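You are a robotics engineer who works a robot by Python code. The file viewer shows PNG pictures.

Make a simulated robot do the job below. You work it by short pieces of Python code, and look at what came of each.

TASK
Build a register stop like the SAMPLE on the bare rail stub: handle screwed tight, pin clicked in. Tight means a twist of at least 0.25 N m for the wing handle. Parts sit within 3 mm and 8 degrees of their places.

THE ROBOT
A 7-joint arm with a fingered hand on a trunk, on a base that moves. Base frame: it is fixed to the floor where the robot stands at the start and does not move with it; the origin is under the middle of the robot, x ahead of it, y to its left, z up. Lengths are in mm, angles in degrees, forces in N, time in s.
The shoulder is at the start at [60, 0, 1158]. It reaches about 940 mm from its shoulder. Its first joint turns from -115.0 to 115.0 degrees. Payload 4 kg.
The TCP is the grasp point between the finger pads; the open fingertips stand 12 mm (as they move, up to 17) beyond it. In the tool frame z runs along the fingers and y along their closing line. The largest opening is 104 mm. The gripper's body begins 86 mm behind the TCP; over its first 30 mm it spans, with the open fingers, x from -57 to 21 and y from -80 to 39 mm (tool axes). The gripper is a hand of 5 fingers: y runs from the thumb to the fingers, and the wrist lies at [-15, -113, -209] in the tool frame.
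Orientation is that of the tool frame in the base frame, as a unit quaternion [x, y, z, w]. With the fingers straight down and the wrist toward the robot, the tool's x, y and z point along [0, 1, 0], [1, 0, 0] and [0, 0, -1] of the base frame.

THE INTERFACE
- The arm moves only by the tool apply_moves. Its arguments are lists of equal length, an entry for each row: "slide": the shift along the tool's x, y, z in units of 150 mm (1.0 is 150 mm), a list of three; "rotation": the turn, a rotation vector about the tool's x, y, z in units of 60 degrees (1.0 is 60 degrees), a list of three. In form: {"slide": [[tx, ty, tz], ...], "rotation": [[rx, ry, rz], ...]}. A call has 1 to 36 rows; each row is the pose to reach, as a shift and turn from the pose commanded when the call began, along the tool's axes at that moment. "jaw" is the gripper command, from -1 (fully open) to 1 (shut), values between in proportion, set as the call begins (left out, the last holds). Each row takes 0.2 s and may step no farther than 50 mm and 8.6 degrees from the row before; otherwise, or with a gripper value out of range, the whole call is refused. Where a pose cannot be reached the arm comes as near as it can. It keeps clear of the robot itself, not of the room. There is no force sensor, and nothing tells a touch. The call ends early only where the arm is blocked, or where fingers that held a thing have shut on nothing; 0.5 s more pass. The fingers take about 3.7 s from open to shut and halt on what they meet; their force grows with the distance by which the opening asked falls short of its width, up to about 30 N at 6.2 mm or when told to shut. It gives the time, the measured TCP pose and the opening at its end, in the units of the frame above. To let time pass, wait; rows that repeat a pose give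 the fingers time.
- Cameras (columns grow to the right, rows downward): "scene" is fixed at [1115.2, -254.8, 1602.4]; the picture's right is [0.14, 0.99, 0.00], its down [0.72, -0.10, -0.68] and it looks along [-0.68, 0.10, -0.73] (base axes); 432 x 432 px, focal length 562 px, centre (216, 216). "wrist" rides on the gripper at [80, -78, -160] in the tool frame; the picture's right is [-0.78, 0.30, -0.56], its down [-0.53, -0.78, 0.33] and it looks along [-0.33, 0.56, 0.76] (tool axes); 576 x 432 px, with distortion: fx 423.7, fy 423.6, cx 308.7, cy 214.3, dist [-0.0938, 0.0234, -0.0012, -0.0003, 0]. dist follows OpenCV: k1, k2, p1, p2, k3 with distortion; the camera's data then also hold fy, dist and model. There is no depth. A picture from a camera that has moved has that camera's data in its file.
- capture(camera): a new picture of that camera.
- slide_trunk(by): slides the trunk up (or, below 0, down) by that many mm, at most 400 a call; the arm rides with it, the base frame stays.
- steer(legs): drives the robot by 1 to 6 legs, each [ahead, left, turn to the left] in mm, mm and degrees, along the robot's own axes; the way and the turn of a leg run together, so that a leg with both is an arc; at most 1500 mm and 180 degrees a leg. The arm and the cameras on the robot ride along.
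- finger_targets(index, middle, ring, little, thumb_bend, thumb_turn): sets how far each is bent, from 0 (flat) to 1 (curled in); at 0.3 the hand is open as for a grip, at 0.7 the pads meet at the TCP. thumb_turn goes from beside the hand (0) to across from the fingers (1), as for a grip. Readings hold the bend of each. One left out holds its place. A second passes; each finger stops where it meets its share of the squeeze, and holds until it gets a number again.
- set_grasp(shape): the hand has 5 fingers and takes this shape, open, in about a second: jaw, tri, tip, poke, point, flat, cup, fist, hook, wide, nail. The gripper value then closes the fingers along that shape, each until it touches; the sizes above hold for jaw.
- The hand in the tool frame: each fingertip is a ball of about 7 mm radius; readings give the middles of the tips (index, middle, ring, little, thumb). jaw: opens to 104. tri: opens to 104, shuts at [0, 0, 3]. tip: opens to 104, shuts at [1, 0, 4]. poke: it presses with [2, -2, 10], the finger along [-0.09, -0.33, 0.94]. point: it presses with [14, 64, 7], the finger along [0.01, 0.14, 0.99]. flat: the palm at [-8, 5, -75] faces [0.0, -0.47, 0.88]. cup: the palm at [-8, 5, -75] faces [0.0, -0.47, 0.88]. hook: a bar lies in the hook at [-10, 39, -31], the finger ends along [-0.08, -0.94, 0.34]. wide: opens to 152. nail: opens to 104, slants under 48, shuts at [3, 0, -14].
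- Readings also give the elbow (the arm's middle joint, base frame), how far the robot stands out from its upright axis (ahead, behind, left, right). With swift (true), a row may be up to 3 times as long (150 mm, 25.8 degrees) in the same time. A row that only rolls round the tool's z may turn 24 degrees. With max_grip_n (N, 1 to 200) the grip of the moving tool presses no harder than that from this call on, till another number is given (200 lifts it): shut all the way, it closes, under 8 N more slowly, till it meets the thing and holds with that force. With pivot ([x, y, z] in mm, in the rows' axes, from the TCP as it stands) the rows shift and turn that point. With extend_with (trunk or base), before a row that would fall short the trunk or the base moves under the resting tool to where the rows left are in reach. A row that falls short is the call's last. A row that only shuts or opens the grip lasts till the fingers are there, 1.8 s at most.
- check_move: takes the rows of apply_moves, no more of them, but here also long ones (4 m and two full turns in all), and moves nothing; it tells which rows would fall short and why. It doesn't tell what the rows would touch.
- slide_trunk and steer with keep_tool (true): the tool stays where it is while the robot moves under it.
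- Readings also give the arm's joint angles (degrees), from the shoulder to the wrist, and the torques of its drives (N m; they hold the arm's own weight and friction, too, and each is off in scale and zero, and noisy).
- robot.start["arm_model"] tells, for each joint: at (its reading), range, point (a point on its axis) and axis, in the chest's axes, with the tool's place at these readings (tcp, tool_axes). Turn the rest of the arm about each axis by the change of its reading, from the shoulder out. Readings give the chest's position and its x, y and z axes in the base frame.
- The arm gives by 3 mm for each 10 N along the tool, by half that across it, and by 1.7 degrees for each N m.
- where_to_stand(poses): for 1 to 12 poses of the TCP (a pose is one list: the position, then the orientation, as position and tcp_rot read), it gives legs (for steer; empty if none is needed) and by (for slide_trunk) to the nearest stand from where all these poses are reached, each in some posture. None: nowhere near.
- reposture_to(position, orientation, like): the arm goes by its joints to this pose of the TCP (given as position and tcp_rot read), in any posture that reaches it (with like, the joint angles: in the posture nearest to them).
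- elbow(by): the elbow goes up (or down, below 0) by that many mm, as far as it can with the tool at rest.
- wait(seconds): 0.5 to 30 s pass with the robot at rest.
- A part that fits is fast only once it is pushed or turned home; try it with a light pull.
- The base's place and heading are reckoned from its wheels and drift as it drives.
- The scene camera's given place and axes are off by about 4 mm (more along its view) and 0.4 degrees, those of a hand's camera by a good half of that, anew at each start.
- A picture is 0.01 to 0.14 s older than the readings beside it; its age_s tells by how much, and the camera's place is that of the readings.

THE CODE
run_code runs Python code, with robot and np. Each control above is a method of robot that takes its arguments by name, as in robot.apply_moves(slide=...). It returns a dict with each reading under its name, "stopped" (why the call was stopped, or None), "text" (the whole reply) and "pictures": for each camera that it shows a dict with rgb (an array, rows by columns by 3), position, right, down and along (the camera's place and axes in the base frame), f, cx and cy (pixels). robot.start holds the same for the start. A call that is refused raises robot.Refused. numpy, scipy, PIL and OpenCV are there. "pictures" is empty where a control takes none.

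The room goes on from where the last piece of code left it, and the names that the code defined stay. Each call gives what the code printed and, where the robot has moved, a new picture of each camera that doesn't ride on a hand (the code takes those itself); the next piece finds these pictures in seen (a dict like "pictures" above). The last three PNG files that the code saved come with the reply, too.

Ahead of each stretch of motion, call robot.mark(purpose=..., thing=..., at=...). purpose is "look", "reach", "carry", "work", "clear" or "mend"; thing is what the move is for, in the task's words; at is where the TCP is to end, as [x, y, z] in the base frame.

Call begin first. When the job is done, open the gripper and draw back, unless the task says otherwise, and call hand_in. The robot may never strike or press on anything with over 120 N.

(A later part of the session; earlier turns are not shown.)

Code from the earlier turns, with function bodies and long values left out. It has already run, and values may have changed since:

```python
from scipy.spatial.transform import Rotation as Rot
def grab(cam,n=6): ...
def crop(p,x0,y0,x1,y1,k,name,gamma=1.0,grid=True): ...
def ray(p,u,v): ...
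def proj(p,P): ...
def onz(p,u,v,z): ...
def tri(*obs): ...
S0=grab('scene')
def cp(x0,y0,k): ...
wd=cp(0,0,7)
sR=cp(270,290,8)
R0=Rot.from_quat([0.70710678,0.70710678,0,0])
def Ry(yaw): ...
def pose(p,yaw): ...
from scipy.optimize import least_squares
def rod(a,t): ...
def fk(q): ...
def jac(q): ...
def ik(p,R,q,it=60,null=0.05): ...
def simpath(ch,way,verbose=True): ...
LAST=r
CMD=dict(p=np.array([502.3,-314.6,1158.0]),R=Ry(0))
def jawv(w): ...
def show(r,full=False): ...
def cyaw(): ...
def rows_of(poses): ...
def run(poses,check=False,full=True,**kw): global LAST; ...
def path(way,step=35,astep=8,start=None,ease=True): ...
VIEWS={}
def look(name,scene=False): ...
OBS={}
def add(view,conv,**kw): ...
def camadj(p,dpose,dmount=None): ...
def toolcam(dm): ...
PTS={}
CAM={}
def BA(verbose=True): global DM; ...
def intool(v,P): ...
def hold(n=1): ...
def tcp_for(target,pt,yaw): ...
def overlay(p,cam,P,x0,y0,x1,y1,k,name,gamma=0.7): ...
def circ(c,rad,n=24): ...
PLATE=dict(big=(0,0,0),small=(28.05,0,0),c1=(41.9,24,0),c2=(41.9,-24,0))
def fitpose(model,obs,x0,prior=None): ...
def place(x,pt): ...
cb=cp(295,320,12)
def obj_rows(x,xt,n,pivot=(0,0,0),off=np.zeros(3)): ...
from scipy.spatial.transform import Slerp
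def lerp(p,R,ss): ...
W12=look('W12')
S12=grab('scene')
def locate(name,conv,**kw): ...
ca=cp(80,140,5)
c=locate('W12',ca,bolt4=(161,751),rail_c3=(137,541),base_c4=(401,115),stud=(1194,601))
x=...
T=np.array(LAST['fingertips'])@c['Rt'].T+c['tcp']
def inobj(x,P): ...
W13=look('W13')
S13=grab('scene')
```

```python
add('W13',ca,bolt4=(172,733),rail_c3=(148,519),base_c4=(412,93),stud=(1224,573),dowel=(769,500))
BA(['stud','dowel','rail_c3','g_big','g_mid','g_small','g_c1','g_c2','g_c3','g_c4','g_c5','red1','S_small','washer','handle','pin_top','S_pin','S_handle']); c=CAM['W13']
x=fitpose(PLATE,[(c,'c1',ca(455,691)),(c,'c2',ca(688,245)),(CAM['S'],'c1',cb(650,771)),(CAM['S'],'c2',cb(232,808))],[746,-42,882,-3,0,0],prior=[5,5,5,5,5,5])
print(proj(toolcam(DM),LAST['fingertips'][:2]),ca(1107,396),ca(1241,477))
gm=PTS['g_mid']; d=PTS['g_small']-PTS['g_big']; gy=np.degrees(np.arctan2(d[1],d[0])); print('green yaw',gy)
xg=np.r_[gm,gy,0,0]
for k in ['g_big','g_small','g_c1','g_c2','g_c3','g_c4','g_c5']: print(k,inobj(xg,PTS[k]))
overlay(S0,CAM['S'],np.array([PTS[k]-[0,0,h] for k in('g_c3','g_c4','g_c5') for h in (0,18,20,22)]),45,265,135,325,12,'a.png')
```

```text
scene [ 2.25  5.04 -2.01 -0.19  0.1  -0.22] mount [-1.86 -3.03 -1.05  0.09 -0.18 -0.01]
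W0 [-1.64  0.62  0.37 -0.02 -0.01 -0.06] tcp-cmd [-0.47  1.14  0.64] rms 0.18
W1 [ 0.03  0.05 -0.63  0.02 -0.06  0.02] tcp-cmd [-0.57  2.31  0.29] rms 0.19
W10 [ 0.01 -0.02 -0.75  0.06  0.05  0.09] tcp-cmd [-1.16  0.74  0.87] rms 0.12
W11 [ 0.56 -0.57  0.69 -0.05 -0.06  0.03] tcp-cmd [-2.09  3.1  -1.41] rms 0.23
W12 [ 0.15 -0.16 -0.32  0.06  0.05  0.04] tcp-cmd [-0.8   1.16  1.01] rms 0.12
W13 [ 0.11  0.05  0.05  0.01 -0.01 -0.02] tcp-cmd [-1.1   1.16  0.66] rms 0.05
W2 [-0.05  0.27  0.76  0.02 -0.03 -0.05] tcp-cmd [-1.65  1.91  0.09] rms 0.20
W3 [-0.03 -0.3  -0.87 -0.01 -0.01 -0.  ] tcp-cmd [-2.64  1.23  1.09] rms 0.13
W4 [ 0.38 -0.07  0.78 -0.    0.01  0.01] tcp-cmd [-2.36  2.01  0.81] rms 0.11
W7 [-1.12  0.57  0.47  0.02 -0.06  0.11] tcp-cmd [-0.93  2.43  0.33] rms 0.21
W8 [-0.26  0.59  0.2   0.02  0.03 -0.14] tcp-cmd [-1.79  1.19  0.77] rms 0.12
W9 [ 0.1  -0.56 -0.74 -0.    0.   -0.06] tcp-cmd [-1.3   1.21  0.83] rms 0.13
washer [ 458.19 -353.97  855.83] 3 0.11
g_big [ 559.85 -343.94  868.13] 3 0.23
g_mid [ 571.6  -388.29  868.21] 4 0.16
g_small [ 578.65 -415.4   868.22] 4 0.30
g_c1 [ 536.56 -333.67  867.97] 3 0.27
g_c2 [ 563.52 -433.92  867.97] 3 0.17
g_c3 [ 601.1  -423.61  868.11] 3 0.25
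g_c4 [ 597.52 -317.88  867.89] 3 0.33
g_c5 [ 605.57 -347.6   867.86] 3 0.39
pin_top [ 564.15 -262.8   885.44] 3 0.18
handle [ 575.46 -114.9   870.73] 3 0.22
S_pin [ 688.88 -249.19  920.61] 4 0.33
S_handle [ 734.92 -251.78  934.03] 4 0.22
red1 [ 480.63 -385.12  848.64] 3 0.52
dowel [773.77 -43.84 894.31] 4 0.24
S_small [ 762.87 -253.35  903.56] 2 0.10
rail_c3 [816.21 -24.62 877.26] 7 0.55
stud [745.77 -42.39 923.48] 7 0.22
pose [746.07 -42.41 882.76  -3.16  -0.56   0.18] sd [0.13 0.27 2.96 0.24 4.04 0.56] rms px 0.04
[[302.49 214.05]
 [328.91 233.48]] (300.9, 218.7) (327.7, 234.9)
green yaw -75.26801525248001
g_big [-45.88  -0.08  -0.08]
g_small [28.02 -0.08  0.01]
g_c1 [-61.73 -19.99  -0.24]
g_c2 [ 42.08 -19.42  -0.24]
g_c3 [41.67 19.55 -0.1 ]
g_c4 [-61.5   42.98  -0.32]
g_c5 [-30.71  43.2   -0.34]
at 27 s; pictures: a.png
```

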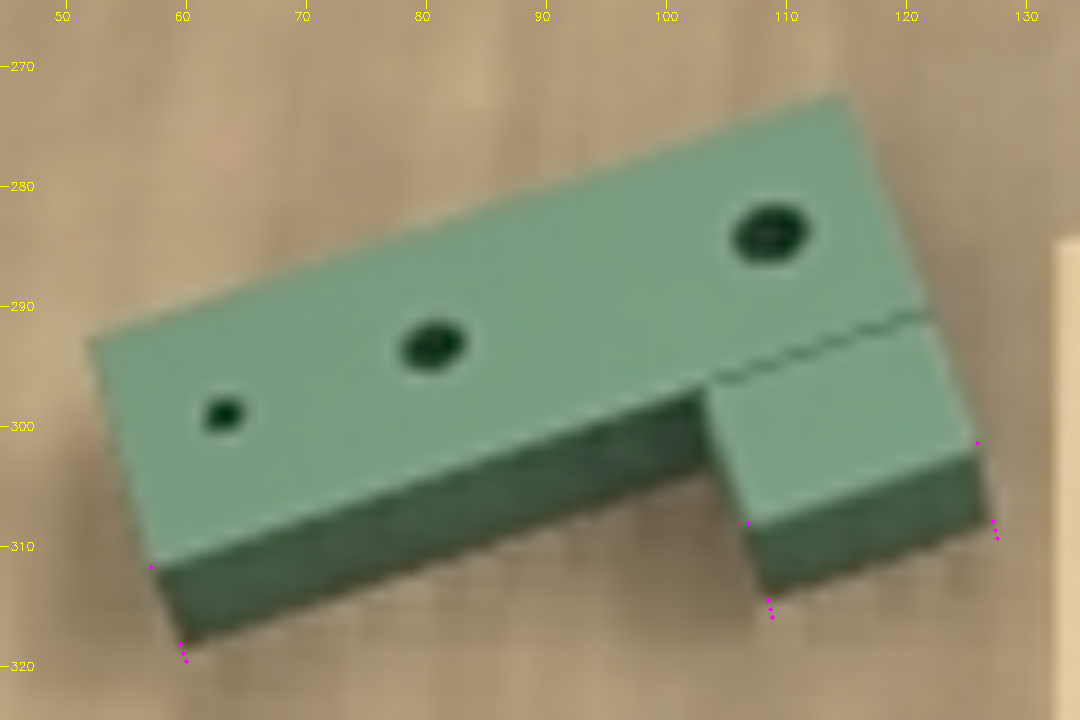

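```python
robot.mark(purpose='reach',thing='green stop block',at=[568.8,-377.7,862])
gp=place(xg,[-11,0,0]); print(gp)
pp=path([((736,-43,945),-92),((690,-70,975),-72),((560,-270,985),-5),((gp[0]+0.8,gp[1]-1.8,935),14.7),((gp[0]+0.8,gp[1]-1.8,900),14.7)],step=38)
run(pp,check=True)
r=run(pp)
W14=look('W14'); crop(W14,0,0,576,432,2,'a.png',0.8); crop(W14,120,160,360,400,5,'b.png',0.7)
```

```text
[ 568.8  -377.65  868.21]
every row is in reach
fingertips at the last pose, as now bent (base frame): [[600.0, -360.0, 897.0], [605.0, -378.0, 897.0], [569.0, -404.0, 958.0], [569.0, -415.0, 964.0], [531.0, -388.0, 899.0]]
t 31.8 stop None pos [568.8, -378.7, 901.0] cmd [ 569.6  -379.45  900.  ] ypr [14.7   0.23  0.11] cmdyaw 14.7 open 57.6
  q [75.7, 54.5, 30.9, 91.5, 22.1, 28.8, -92.4] tau [-0.58, -17.53, 2.9, -4.39, 0.44, -0.12, 0.1] 
  tips [[8.6, 36.8, 4.3], [-9.4, 36.3, 4.5], [-24.7, -7.0, -56.6], [-37.8, -8.8, -60.9], [0.2, -37.5, 1.8]] [0.48, 0.48, 0.95, 0.96, 0.49, 1.0] chest [116.6, -30.1, 1157.8]
at 32 s; pictures: scene, a.png, b.png
```

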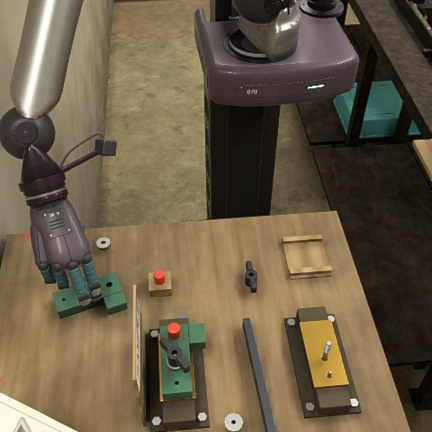

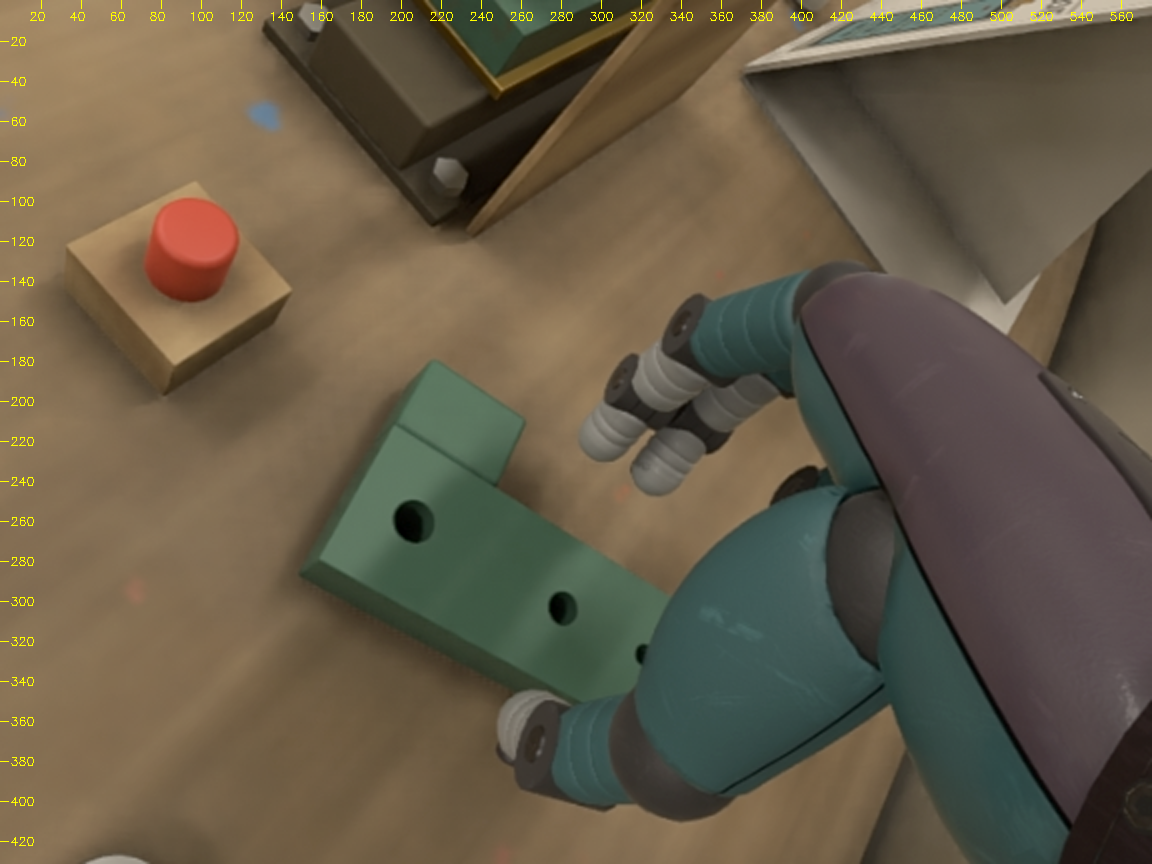

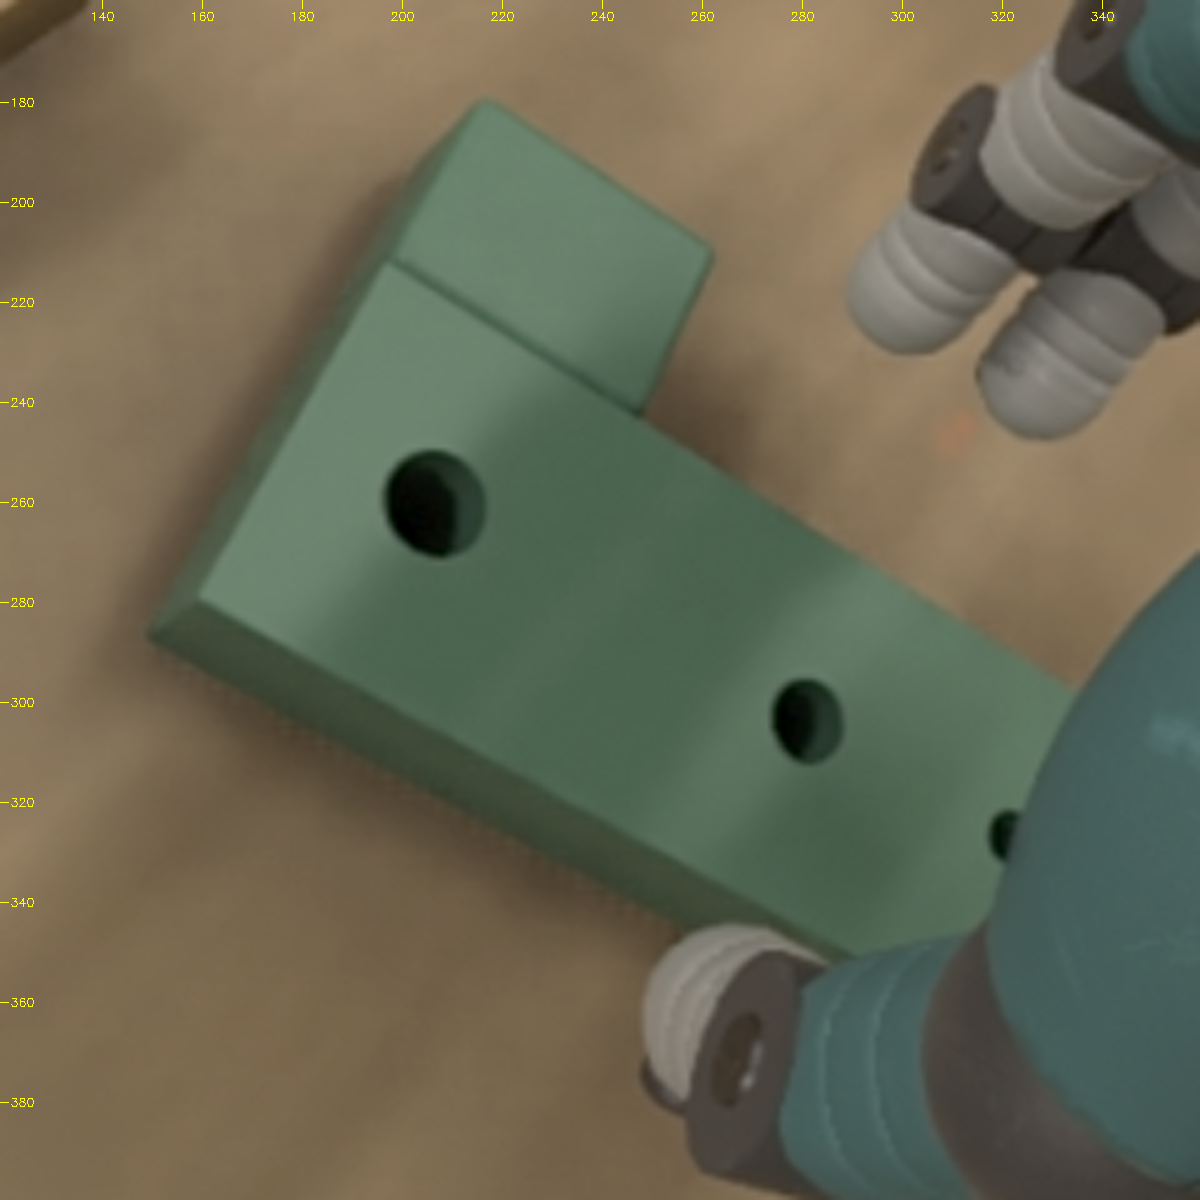

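```python
c14=cp(120,160,5)
add('W14',c14,g_big=(435,503),g_mid=(808,721),g_c1=(197,597),g_c4=(484,96),g_c5=(716,251))
add('W14',cp(0,0,2),pb2=(66,246),pb3=(196,180),pb4=(292,290),pb1=(172,364),pin_top=(195.5,232.5),S_b1=(450,176),blue=(264,116))
BA(['stud','g_big','g_mid','g_small','g_c1','red1','washer','pin_top','pb1','handle'])
gm=PTS['g_mid']; d=PTS['g_small']-PTS['g_big']; gy=np.degrees(np.arctan2(d[1],d[0])); xg=np.r_[gm,gy,0,0]
off=CAM['W14']['tcp']-CMD['p']; gp=place(xg,[-11.5,0,-4.5])-off; print(gy,gp, (Rot.from_matrix(CAM['W14']['Rt'])*R0.inv()).as_euler('ZYX',degrees=True))
r=run(path([(gp+[0,0,15],14.7),(gp,14.7)],step=14))
W15=look('W15')
r=run(hold(1),jaw=1,max_grip_n=26)
W16=look('W16'); crop(W15,150,110,390,380,4,'a.png',0.7); crop(W16,150,110,390,380,4,'b.png',0.7)
```

```text
scene [ 2.45  5.71 -2.21 -0.23  0.13 -0.21] mount [-1.91 -3.17 -1.04  0.05 -0.19 -0.03]
W0 [-1.37  0.83  0.4  -0.04  0.03 -0.06] tcp-cmd [-0.19  1.36  0.67] rms 0.20
W1 [ 0.18  0.29 -0.62  0.01 -0.03  0.02] tcp-cmd [-0.42  2.56  0.3 ] rms 0.19
W10 [-0.01 -0.04 -0.72  0.06  0.05  0.09] tcp-cmd [-1.17  0.73  0.91] rms 0.12
W11 [ 0.52 -0.58  0.71 -0.05 -0.06  0.03] tcp-cmd [-2.13  3.08 -1.39] rms 0.23
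W12 [ 0.13 -0.18 -0.29  0.06  0.05  0.04] tcp-cmd [-0.82  1.15  1.04] rms 0.12
W13 [ 0.1   0.03  0.08  0.   -0.01 -0.02] tcp-cmd [-1.12  1.14  0.69] rms 0.05
W14 [-0.12 -0.26 -0.23  0.05 -0.08  0.02] tcp-cmd [-1.56  1.29  1.22] rms 0.12
W2 [-0.08  0.28  0.72  0.02 -0.02 -0.06] tcp-cmd [-1.68  1.92  0.06] rms 0.21
W3 [-0.02 -0.33 -0.86 -0.01 -0.01 -0.  ] tcp-cmd [-2.63  1.21  1.1 ] rms 0.13
W4 [ 0.4  -0.05  0.85 -0.    0.01  0.01] tcp-cmd [-2.34  2.03  0.87] rms 0.11
W7 [-1.06  0.59  0.5   0.02 -0.05  0.1 ] tcp-cmd [-0.87  2.46  0.36] rms 0.21
W8 [-0.26  0.61  0.21  0.02  0.03 -0.15] tcp-cmd [-1.78  1.21  0.79] rms 0.12
W9 [ 0.1  -0.55 -0.72 -0.    0.   -0.06] tcp-cmd [-1.3   1.22  0.86] rms 0.13
washer [ 458.39 -353.82  856.45] 3 0.10
g_big [ 560.   -343.74  868.72] 4 0.23
g_mid [ 571.79 -388.21  868.81] 5 0.16
g_small [ 578.79 -415.19  868.8 ] 4 0.30
g_c1 [ 536.78 -333.57  868.55] 4 0.26
pin_top [ 564.1  -262.72  885.6 ] 4 0.41
pb1 [ 545.33 -279.34  869.06] 4 0.39
handle [ 575.48 -114.9   871.07] 3 0.22
red1 [ 480.83 -384.98  849.16] 3 0.50
stud [745.75 -42.33 923.67] 7 0.22
-75.26881067781785 [ 570.43 -378.37  863.09] [14.81 -0.01  0.13]
t 33.0 stop None pos [568.1, -377.8, 864.6] cmd [ 570.43 -378.37  863.09] ypr [14.79  0.23  0.11] cmdyaw 14.7 open 57.6
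  q [75.7, 59.7, 31.1, 90.6, 21.5, 25.4, -94.6] tau [0.08, -17.25, 3.21, -4.36, 0.33, -0.1, 0.02] 
  tips [[8.6, 36.8, 4.3], [-9.4, 36.3, 4.5], [-24.7, -7.0, -56.6], [-37.8, -8.8, -60.9], [0.2, -37.5, 1.8]] [0.48, 0.48, 0.95, 0.96, 0.49, 1.0] chest [116.7, -30.3, 1157.8]
t 35.0 stop None pos [568.0, -377.6, 864.7] cmd [ 570.43 -378.37  863.09] ypr [14.79  0.23  0.11] cmdyaw 14.7 open 31.3
  q [75.7, 59.7, 31.2, 90.6, 21.5, 25.4, -94.7] tau [-0.21, -17.72, 2.89, -4.34, 0.34, 0.0, 0.08] 
  tips [[7.7, 24.2, 4.2], [-7.8, 24.4, 4.3], [-24.8, -7.5, -62.3], [-35.8, -7.9, -67.3], [0.7, -24.9, 2.8]] [0.57, 0.57, 0.99, 1.0, 0.56, 1.0] chest [116.6, -30.2, 1157.8]
at 35 s; pictures: scene, a.png, b.png
```

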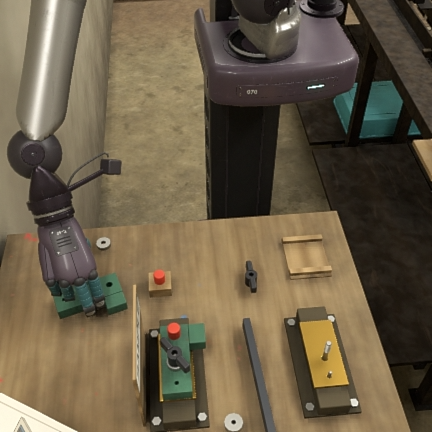

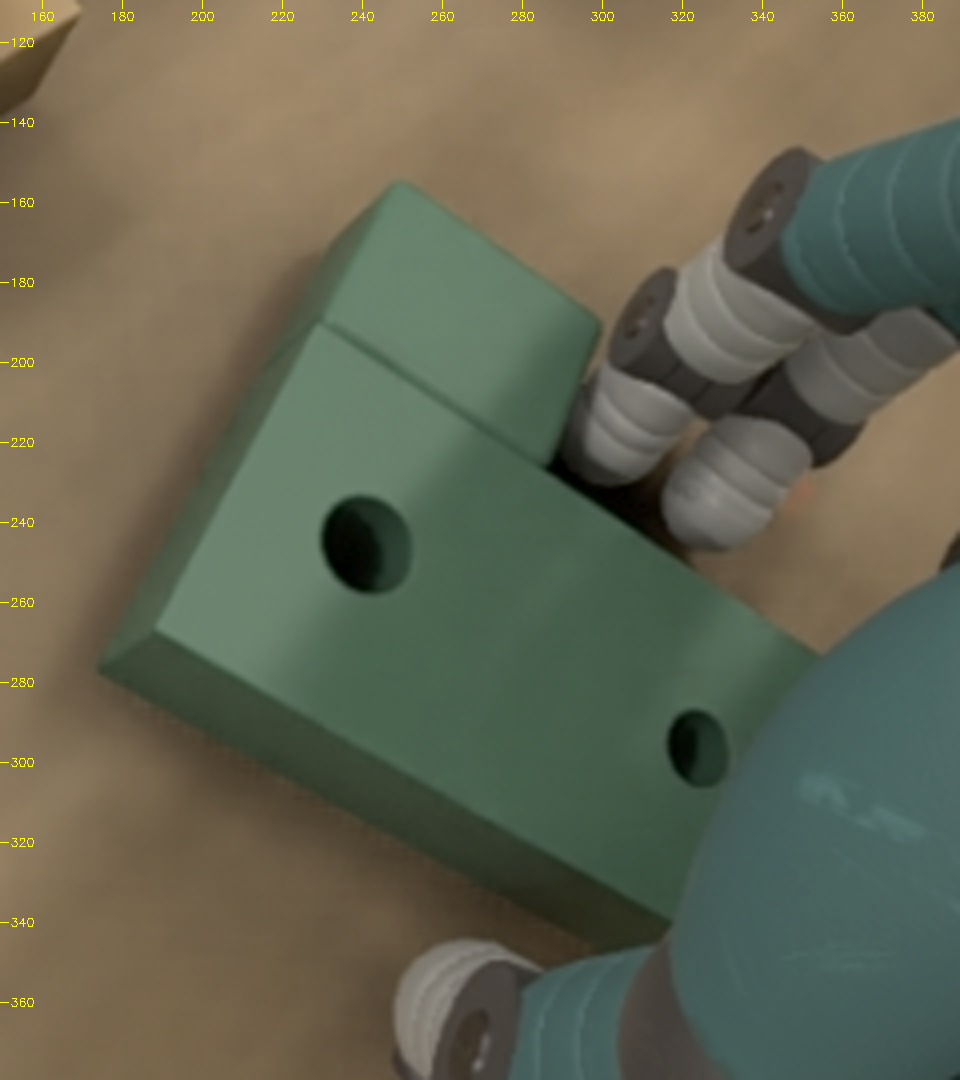

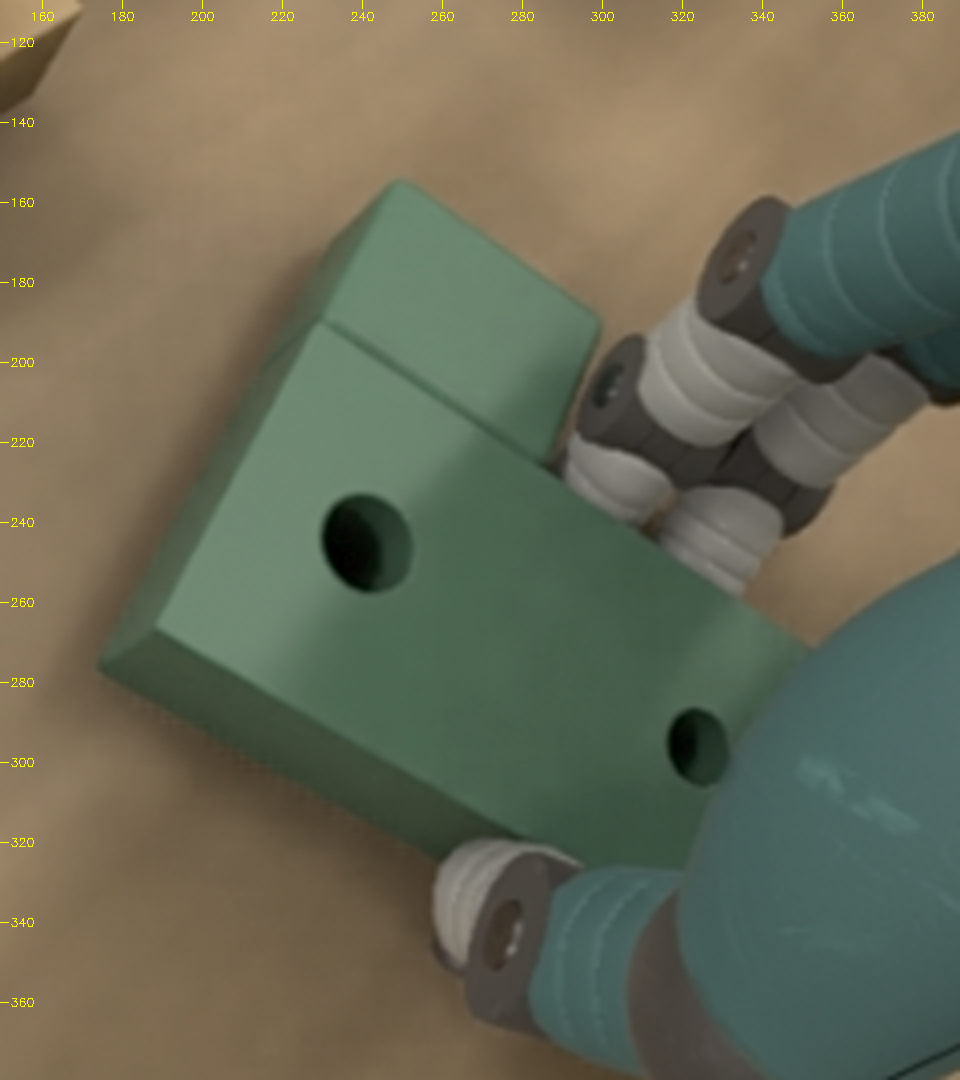

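```python
c15=cp(150,110,4)
add('W15',c15,g_big=(366.5,545),g_mid=(698,748.5),g_c1=(154,629),g_c4=(400,176),g_c5=(604,323))
BA(['stud','g_mid','dowel'])
gm=PTS['g_mid']; xg=np.r_[gm,gy,0,0]
GREEN={k[2:]:inobj(xg,PTS[k]) for k in ['g_big','g_mid','g_small','g_c1','g_c2','g_c3','g_c4','g_c5']}; print(GREEN)
gt=intool('W15',PTS['g_mid']); print(gt)
yaw=86.8; pc=tcp_for(PTS['stud']+[0,0,25],gt,yaw)-np.array([-2,1.5,0.5]); print(pc)
robot.mark(purpose='carry',thing='green stop block',at=[734,-42,898.5])
p=CMD['p'].copy()
pp=[(p+[0,0,4],CMD['R']),(p+[0,0,14],CMD['R'])]+path([((568,-370,925),16),((560,-270,962),36),((680,-80,965),78),(pc+[-6,-4,14],yaw),(pc,yaw)],step=30,start=(p+[0,0,14],14.7))
print(len(pp)); r=run(pp)
W17=look('W17'); S17=grab('scene')
crop(W17,0,0,576,432,2,'c.png',0.8);crop(W17,90,130,360,400,4,'a.png',0.7); crop(S17,285,290,375,380,11,'b.png',0.8)
```

```text
scene [ 2.4   5.54 -2.23 -0.22  0.13 -0.22] mount [-1.9  -3.13 -1.06  0.06 -0.19 -0.02]
W0 [-1.41  0.86  0.38 -0.03  0.02 -0.06] tcp-cmd [-0.24  1.38  0.65] rms 0.20
W1 [ 0.15  0.29 -0.65  0.01 -0.03  0.02] tcp-cmd [-0.45  2.55  0.27] rms 0.19
W10 [-0.   -0.03 -0.74  0.06  0.05  0.09] tcp-cmd [-1.17  0.73  0.89] rms 0.12
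W11 [ 0.53 -0.58  0.69 -0.05 -0.06  0.03] tcp-cmd [-2.12  3.09 -1.41] rms 0.23
W12 [ 0.14 -0.17 -0.31  0.06  0.05  0.04] tcp-cmd [-0.81  1.15  1.02] rms 0.12
W13 [ 0.1   0.04  0.06  0.   -0.01 -0.02] tcp-cmd [-1.11  1.15  0.67] rms 0.05
W14 [-0.19 -0.27 -0.32  0.06 -0.08  0.02] tcp-cmd [-1.63  1.28  1.12] rms 0.12
W15 [ 0.12 -0.05  0.3  -0.02  0.   -0.  ] tcp-cmd [-1.1   3.03  1.09] rms 0.08
W2 [-0.08  0.31  0.71  0.02 -0.02 -0.06] tcp-cmd [-1.69  1.94  0.04] rms 0.21
W3 [-0.04 -0.31 -0.86 -0.01 -0.01 -0.  ] tcp-cmd [-2.65  1.22  1.1 ] rms 0.13
W4 [ 0.39 -0.04  0.83 -0.    0.01  0.01] tcp-cmd [-2.35  2.04  0.86] rms 0.11
W7 [-1.07  0.6   0.47  0.02 -0.05  0.1 ] tcp-cmd [-0.88  2.46  0.33] rms 0.21
W8 [-0.26  0.61  0.19  0.02  0.03 -0.15] tcp-cmd [-1.78  1.21  0.77] rms 0.12
W9 [ 0.1  -0.55 -0.74 -0.    0.   -0.06] tcp-cmd [-1.3   1.22  0.84] rms 0.13
g_mid [ 571.72 -388.17  868.69] 6 0.23
dowel [773.72 -43.81 894.48] 4 0.24
stud [745.75 -42.34 923.63] 7 0.22
{'big': array([-45.97,  -0.1 ,  -0.08]), 'mid': array([0., 0., 0.]), 'small': array([27.92, -0.11,  0.01]), 'c1': array([-61.67, -19.97,  -0.24]), 'c2': array([ 41.96, -19.44,  -0.24]), 'c3': array([41.55, 19.5 , -0.1 ]), 'c4': array([-61.51,  43.01,  -0.26]), 'c5': array([-30.72,  43.06,  -0.4 ])}
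[-12.99  -0.98  -4.55]
[734.83 -42.14 943.57]
19
t 40.1 stop None pos [732.5, -40.9, 943.9] cmd [734.83 -42.14 943.57] ypr [86.91 -0.12 -0.11] cmdyaw 86.8 open 30.8
  q [34.1, 62.5, 40.0, 69.2, 2.4, 60.8, -99.2] tau [-0.08, -22.65, 5.6, -6.34, 1.46, 0.24, 0.12] 
  tips [[7.7, 24.2, 4.2], [-7.8, 24.4, 4.3], [-25.1, -3.6, -65.7], [-37.0, -6.3, -70.2], [0.7, -24.9, 2.8]] [0.57, 0.57, 1.0, 1.0, 0.56, 1.0] chest [117.5, -29.0, 1158.3]
at 40 s; pictures: scene, c.png, a.png, b.png
```

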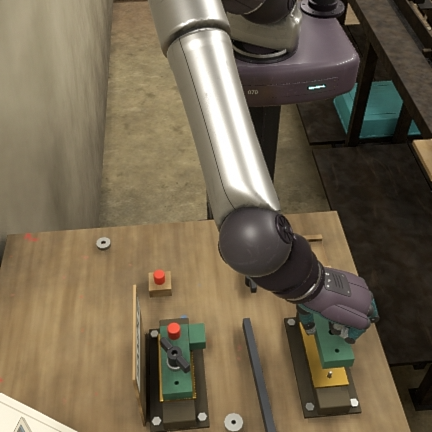

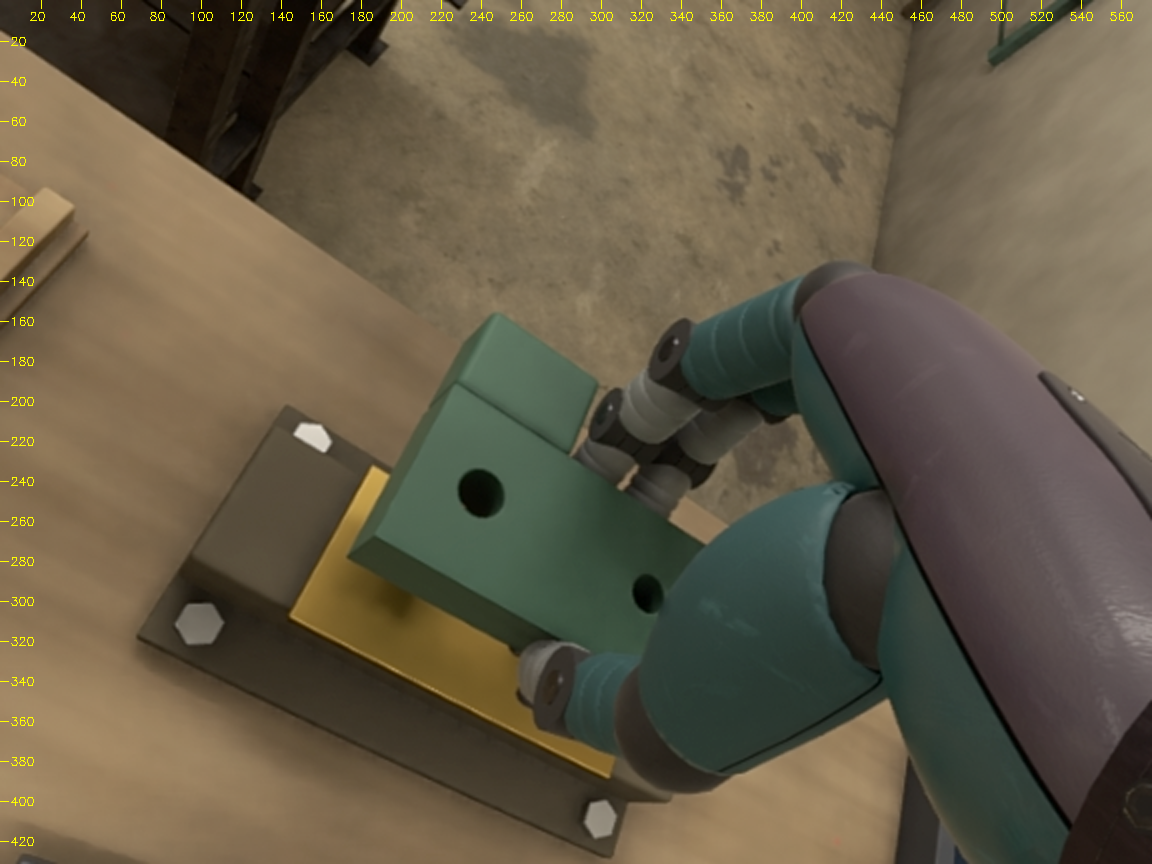

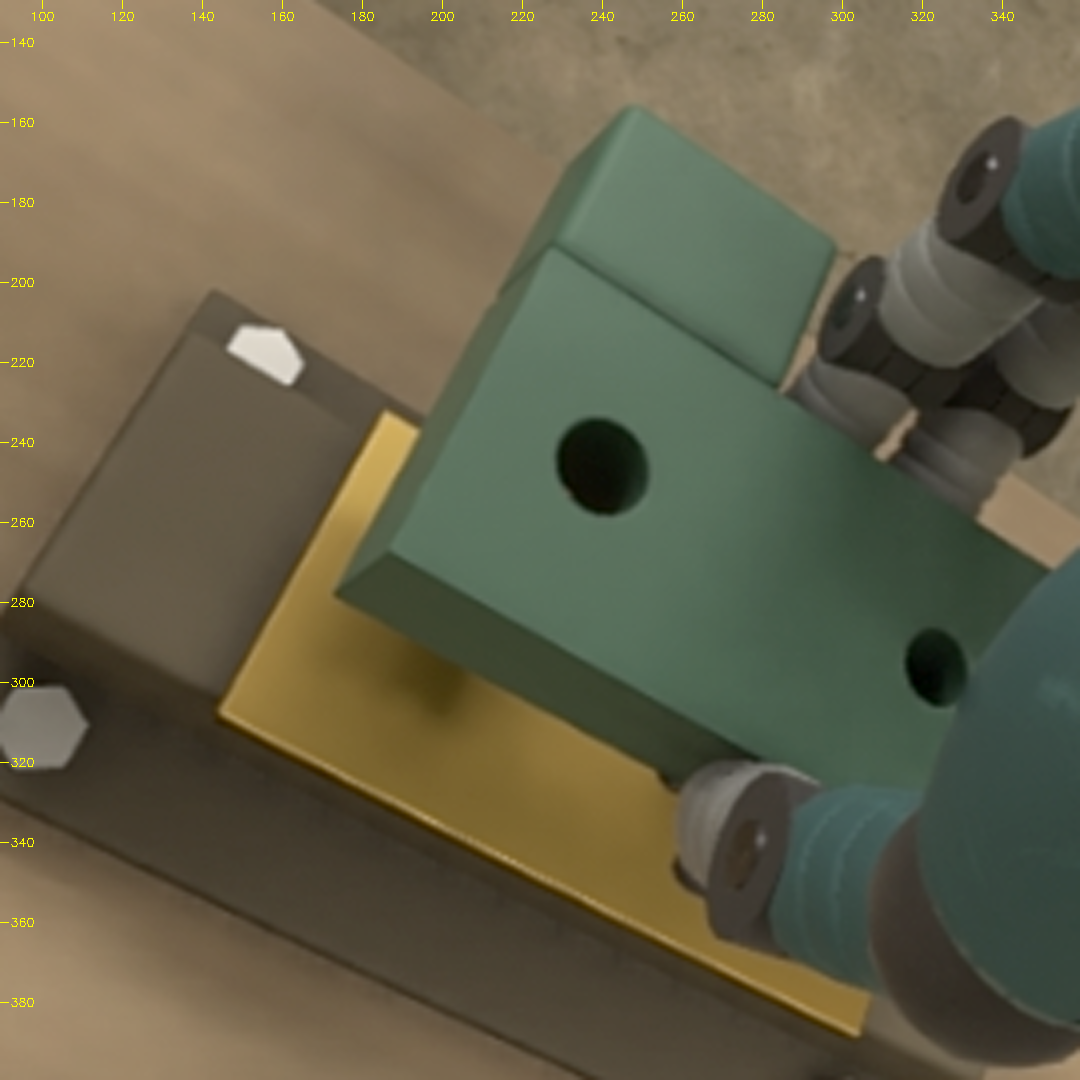

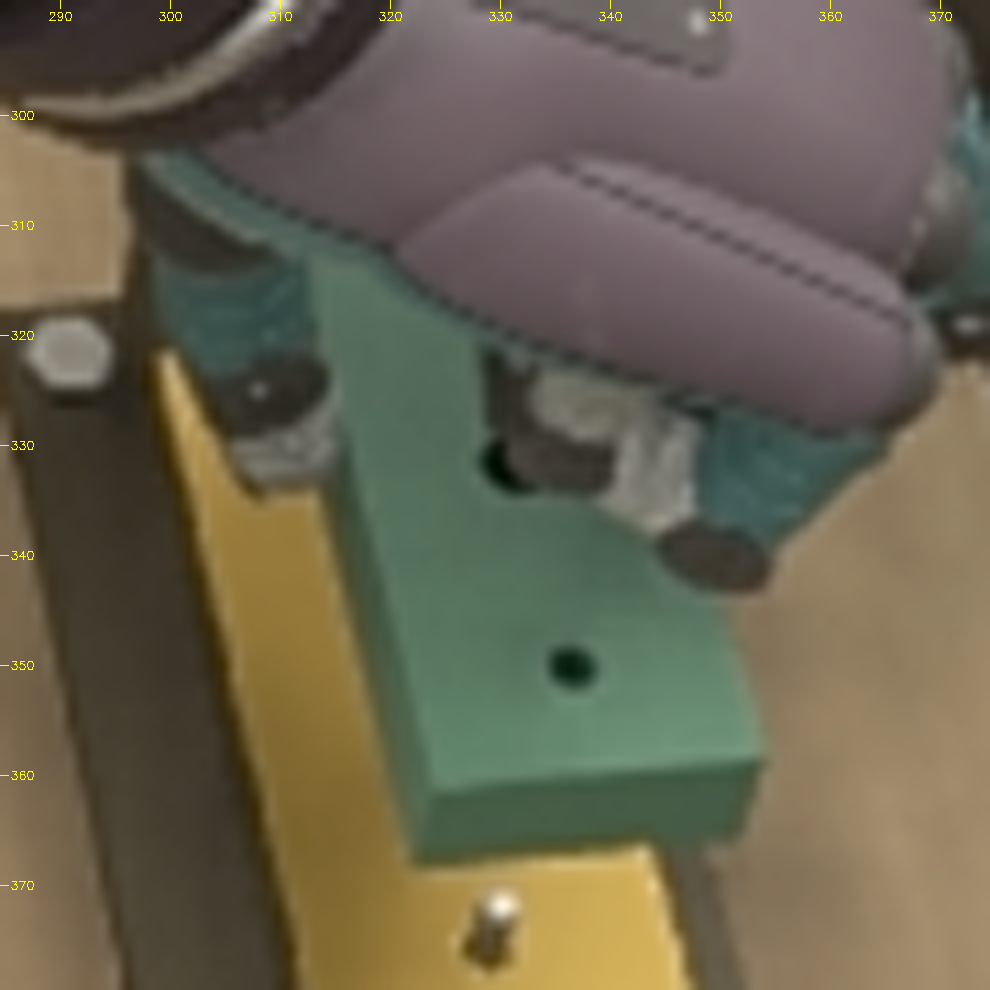

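```python
crop(W17,55,190,215,340,7,'a.png',0.6); crop(W17,270,360,350,432,10,'b.png',0.6); crop(W17,160,145,345,315,6,'c.png',0.6)
```

```text
at 40 s; pictures: a.png, b.png, c.png
```

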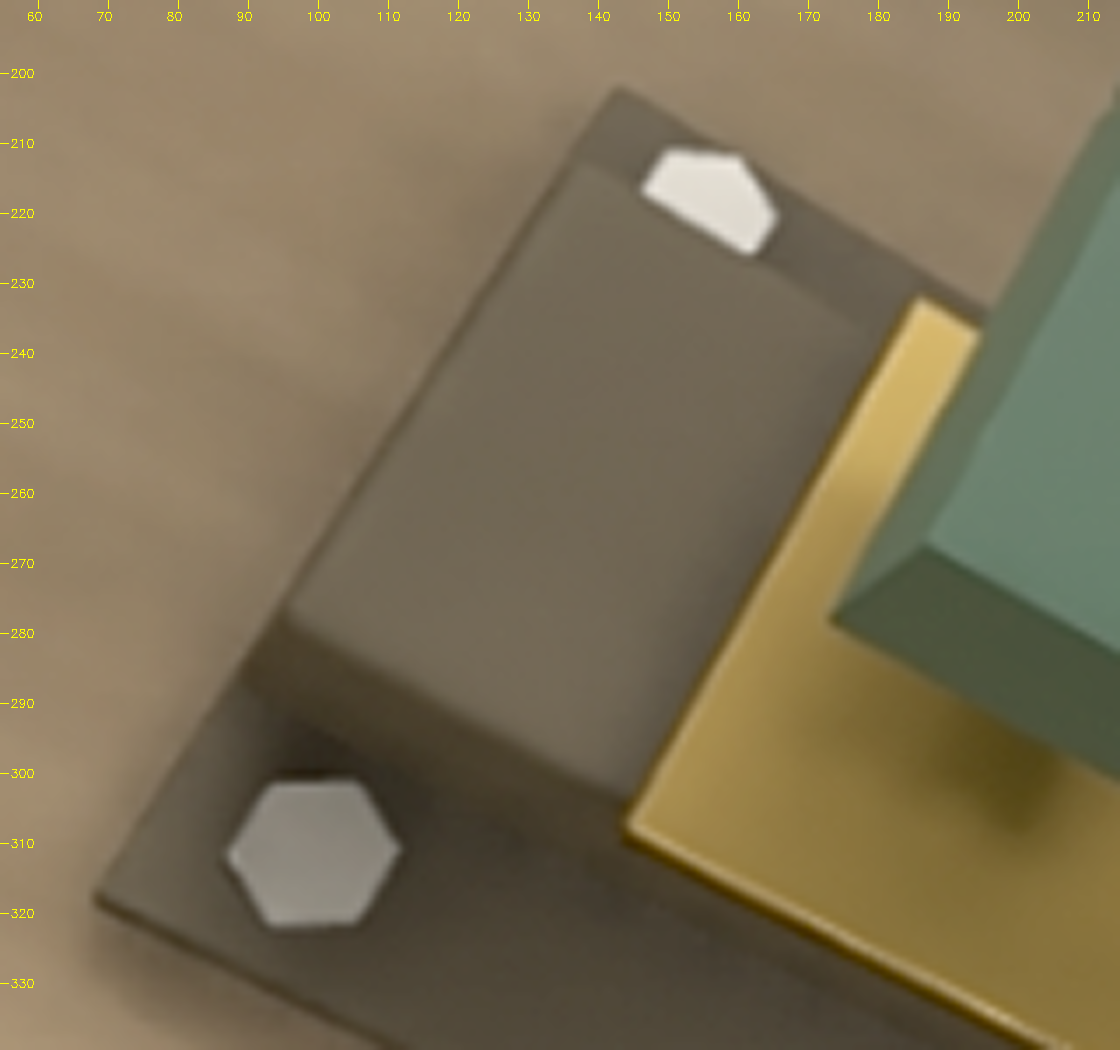

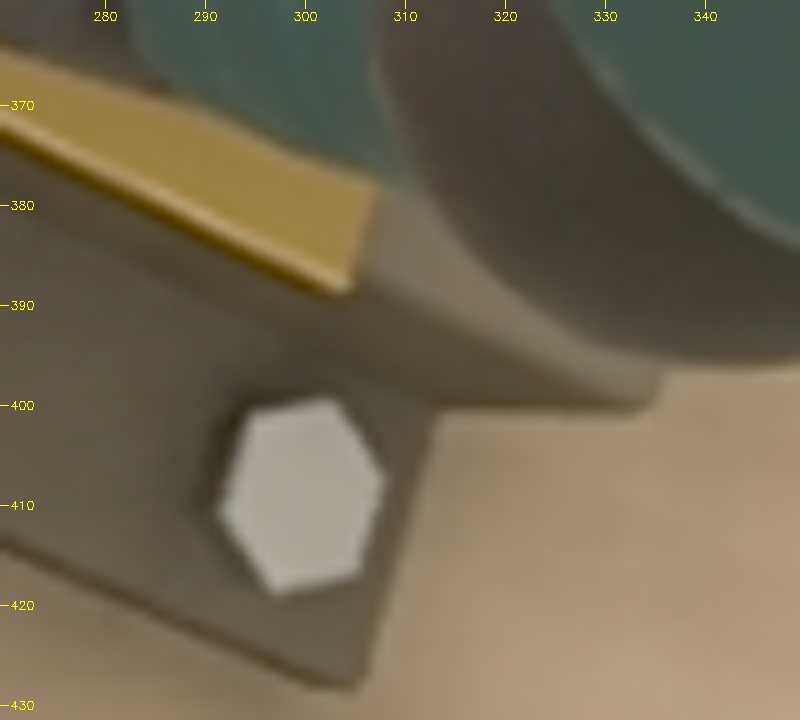

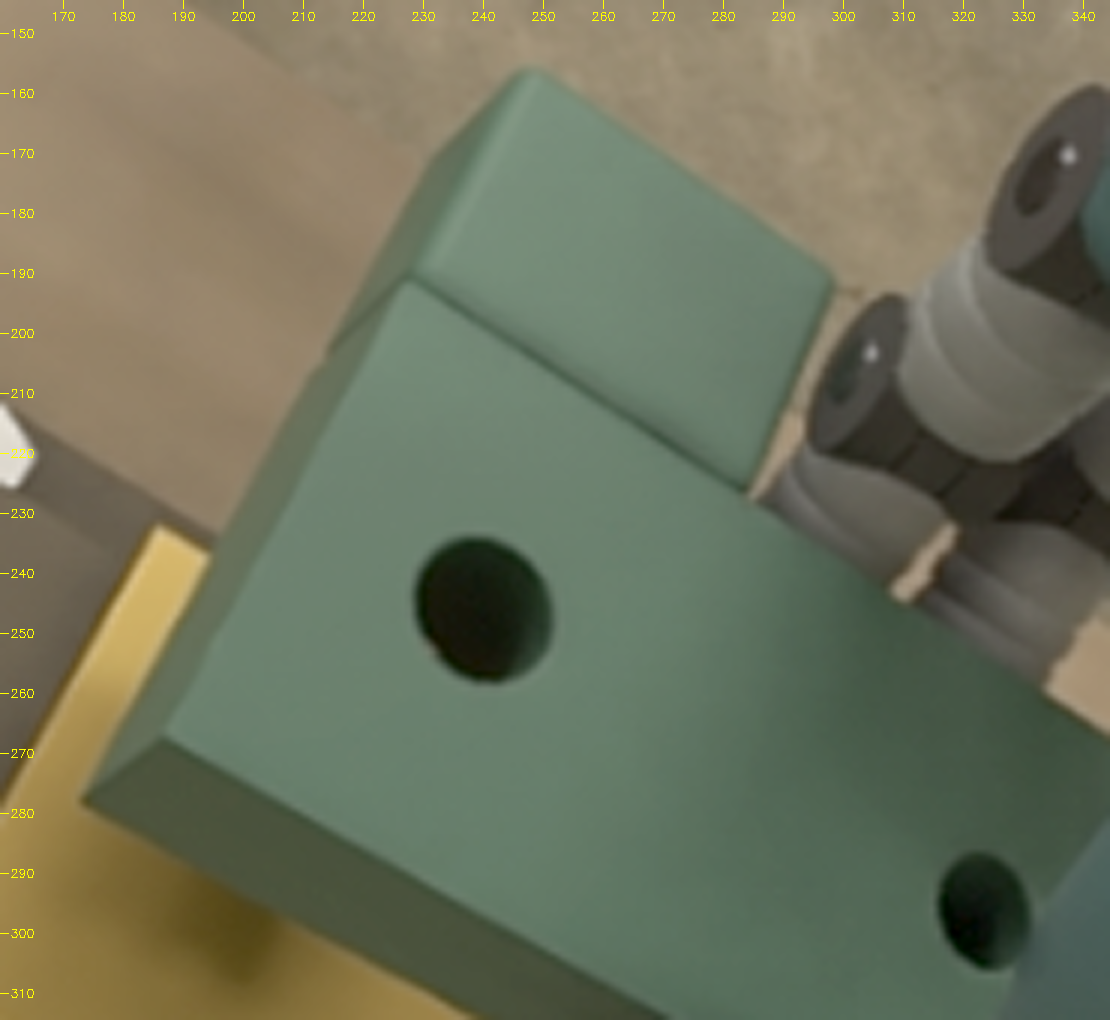

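```python
ca=cp(55,190,7);cb=cp(270,360,10);cc=cp(160,145,6);cs=cp(285,290,11)
add('W17',ca,bolt1=(314,853),rail_c1=(281,613),rail_c2=(577,160),base_c=(94,893),base_c2=(620,83))
add('W17',cb,bolt3=(302,496),rail_c4=(655,412),base_c4=(361,690))
add('S',sR,base_c2=(511,191)); add('W2',cp(60,110,5),base_c2=(922,161)); add('W7',cp(0,100,4),base_c2=(773,1092)); add('W0',wd,base_c2=(313,147))
BA(['stud','dowel','bolt1','bolt3','rail_c1','rail_c2','rail_c4','base_c','base_c2','base_c4'])
c=CAM['W17']; GREEN['c1b']=GREEN['c1']-[0,0,20]
print(proj(CAM['W15'],place(xg,GREEN['c1b'])),c15(97,668))
gobs=[('big',cc(484,610)),('mid',cc(984.5,911)),('c1',cc(161,735)),('c4',cc(531,62)),('c5',cc(838,281))]
x=fitpose(GREEN,[(c,k,uv) for k,uv in gobs],[746,-42,948,-3,0,0])
x=fitpose(GREEN,[(c,k,uv) for k,uv in gobs]+[(CAM['S'],'small',cs(573,667)),(CAM['S'],'c2',cs(432,791)),(CAM['S'],'c3',cs(768,758))],[746,-42,948,-3,0,0])
print(place(x,[0,0,-20]),place(x,[28,0,-20]),intool('W17',x[:3]))
```

```text
scene [ 1.78  5.17 -1.87 -0.2   0.08 -0.23] mount [-2.03 -2.96 -1.01  0.08 -0.16 -0.02]
W0 [-1.44  0.61  0.5  -0.01  0.01 -0.06] tcp-cmd [-0.27  1.14  0.77] rms 0.22
W1 [ 0.14  0.22 -0.61  0.01 -0.05  0.02] tcp-cmd [-0.46  2.48  0.31] rms 0.19
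W10 [ 0.01 -0.03 -0.65  0.07  0.05  0.09] tcp-cmd [-1.16  0.73  0.97] rms 0.12
W11 [ 0.55 -0.57  0.79 -0.05 -0.06  0.02] tcp-cmd [-2.1   3.09 -1.3 ] rms 0.23
W12 [ 0.15 -0.17 -0.23  0.06  0.05  0.04] tcp-cmd [-0.8   1.15  1.1 ] rms 0.12
W13 [ 0.11  0.04  0.15  0.01 -0.01 -0.02] tcp-cmd [-1.1   1.15  0.76] rms 0.05
W14 [-0.22 -0.26 -0.3   0.06 -0.09  0.02] tcp-cmd [-1.66  1.3   1.14] rms 0.13
W15 [ 0.08 -0.01  0.32 -0.02  0.   -0.  ] tcp-cmd [-1.14  3.06  1.11] rms 0.08
W17 [-0.15  0.1  -1.21 -0.05  0.03  0.  ] tcp-cmd [-3.43  2.35 -0.16] rms 0.17
W2 [-0.01  0.27  0.81  0.02 -0.04 -0.05] tcp-cmd [-1.61  1.91  0.15] rms 0.22
W3 [ 0.04 -0.32 -0.84 -0.01 -0.01  0.  ] tcp-cmd [-2.57  1.22  1.13] rms 0.13
W4 [ 0.43 -0.07  0.86 -0.    0.01  0.01] tcp-cmd [-2.31  2.    0.89] rms 0.11
W7 [-1.07  0.59  0.64  0.01 -0.04  0.11] tcp-cmd [-0.88  2.46  0.5 ] rms 0.20
W8 [-0.26  0.6   0.3   0.02  0.04 -0.15] tcp-cmd [-1.78  1.21  0.88] rms 0.12
W9 [ 0.11 -0.55 -0.62  0.    0.01 -0.06] tcp-cmd [-1.29  1.23  0.95] rms 0.14
rail_c1 [655.62 -58.82 877.75] 5 0.32
rail_c2 [657.9  -17.06 877.78] 5 0.45
bolt1 [666.6  -69.38 859.67] 5 0.27
base_c [654.38 -77.36 852.68] 5 0.44
bolt3 [801.88 -76.42 859.64] 3 0.14
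rail_c4 [813.91 -67.11 877.68] 7 0.57
dowel [773.72 -43.85 894.57] 4 0.24
stud [745.74 -42.41 923.67] 7 0.23
base_c4 [813.23 -85.59 854.34] 10 0.53
base_c2 [658.58   1.91 853.07] 5 0.79
[[172.47 277.66]] (173.75, 276.5)
pose [744.24 -41.39 947.54  -3.41  -1.21  -0.2 ] sd [0.16 0.26 0.45 0.12 0.36 0.35] rms px 0.23
pose [744.21 -41.37 947.8   -3.4   -1.55  -0.18] sd [0.1  0.15 0.25 0.11 0.32 0.29] rms px 0.28
[744.75 -41.46 927.8 ] [772.69 -43.12 928.56] [-12.87  -0.85  -4.4 ]
at 40 s; pictures: none, as the robot has not moved
```

```python
from scipy.ndimage import map_coordinates, gaussian_filter
def track(pa,uva,pb,guess,h=7):
    A=pa['rgb'].astype(float);B=pb['rgb'].astype(float); g=np.mgrid[-h:h+1,-h:h+1].astype(float)
    def s(I,uv):
        v=np.stack([map_coordinates(I[...,c],[g[0]+uv[1],g[1]+uv[0]],order=1,mode='nearest') for c in range(3)]); v=v-v.mean((1,2),keepdims=True); return (v/np.linalg.norm(v)).ravel()
    t=s(A,uva); best=min(((np.sum((s(B,np.add(guess,(i,j)))-t)**2),(i,j)) for i in range(-4,5) for j in range(-4,5)))
    o=least_squares(lambda d:s(B,np.add(guess,d))-t,np.array(best[1])+0.01,diff_step=None,x_scale=1.0); return tuple(np.add(guess,o.x)),2*o.cost
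ident=lambda u,v:(u,v)
def relocate(new,old,keys=None,h=8):
    g=camadj(VIEWS[new],np.zeros(6),DM); kw={}
    for k in (keys or [k for k in OBS if old in OBS[k] and k in PTS]):
        uv,e=track(VIEWS[old],OBS[k][old],VIEWS[new],proj(g,PTS[k])[0],13 if 'bolt' in k else h)
        if e<0.15: kw[k]=uv
        else: print('lost',k,round(e,2))
    return locate(new,ident,**kw)
xt=np.array([745.74,-42.41,945.4,-3.0,0,0]); x[4]=-1.4
r=run(obj_rows(x,xt,[0.6,1],off=c['tcp']-CMD['p']))
W18=look('W18');S18=grab('scene'); c=relocate('W18','W17')
sobs=[('small',cs(573,667)),('c2',cs(432,791)),('c3',cs(768,758))]
def green_now(W,S,c,xt):
    go=[(k,)+track(W17,uv,W,uv,13 if k=='big' else 8) for k,uv in gobs]; print([(k,np.subtract(a,b[1]).round(2).tolist(),round(e,2)) for (k,a,e),b in zip(go,gobs)])
    so=[(k,)+track(S17,uv,S,proj(CAM['S'],place(xt,GREEN[k]))[0],3) for k,uv in sobs]; print([(k,round(e,2)) for k,a,e in so])
    return fitpose(GREEN,[(c,k,uv) for k,uv,e in go if e<0.15]+[(CAM['S'],k,uv) for k,uv,e in so if e<0.15],xt)
x=green_now(W18,S18,c,xt); print(place(x,[0,0,-20]),place(x,[28,0,-20]))
crop(W18,90,130,360,400,4,'a.png',0.7)
```

```text
t 41.0 stop None pos [732.1, -40.9, 941.9] cmd [736.25 -43.25 941.49] ypr [87.25 -0.19  1.61] cmdyaw 87.2 open 30.8
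  q [33.2, 63.6, 39.5, 66.9, 2.1, 63.2, -98.7] tau [-0.21, -22.62, 5.07, -6.78, 1.48, 0.34, 0.14] 
  tips [[7.7, 24.2, 4.2], [-7.8, 24.4, 4.3], [-25.1, -3.6, -65.7], [-37.0, -6.3, -70.2], [0.7, -24.9, 2.8]] [0.57, 0.57, 1.0, 1.0, 0.56, 1.0] chest [117.6, -28.9, 1158.3]
W18 d [-0.74  0.54 -0.15 -0.1  -0.06  0.03] tcp [732.73 -40.79 941.68] tcp-cmd [-3.52  2.46  0.18] res 0.66
[('big', [-0.02, 0.05], np.float64(0.0)), ('mid', [0.06, -0.05], np.float64(0.01)), ('c1', [0.11, 0.05], np.float64(0.01)), ('c4', [-0.38, 0.46], np.float64(0.15)), ('c5', [-0.04, 0.09], np.float64(0.04))]
[('small', np.float64(0.03)), ('c2', np.float64(0.03)), ('c3', np.float64(0.01))]
pose [745.77 -42.14 945.41  -2.91  -0.14  -0.3 ] sd [0.09 0.15 0.25 0.11 0.32 0.29] rms px 0.22
[745.82 -42.24 925.41] [773.78 -43.66 925.48]
at 41 s; pictures: scene, a.png
```

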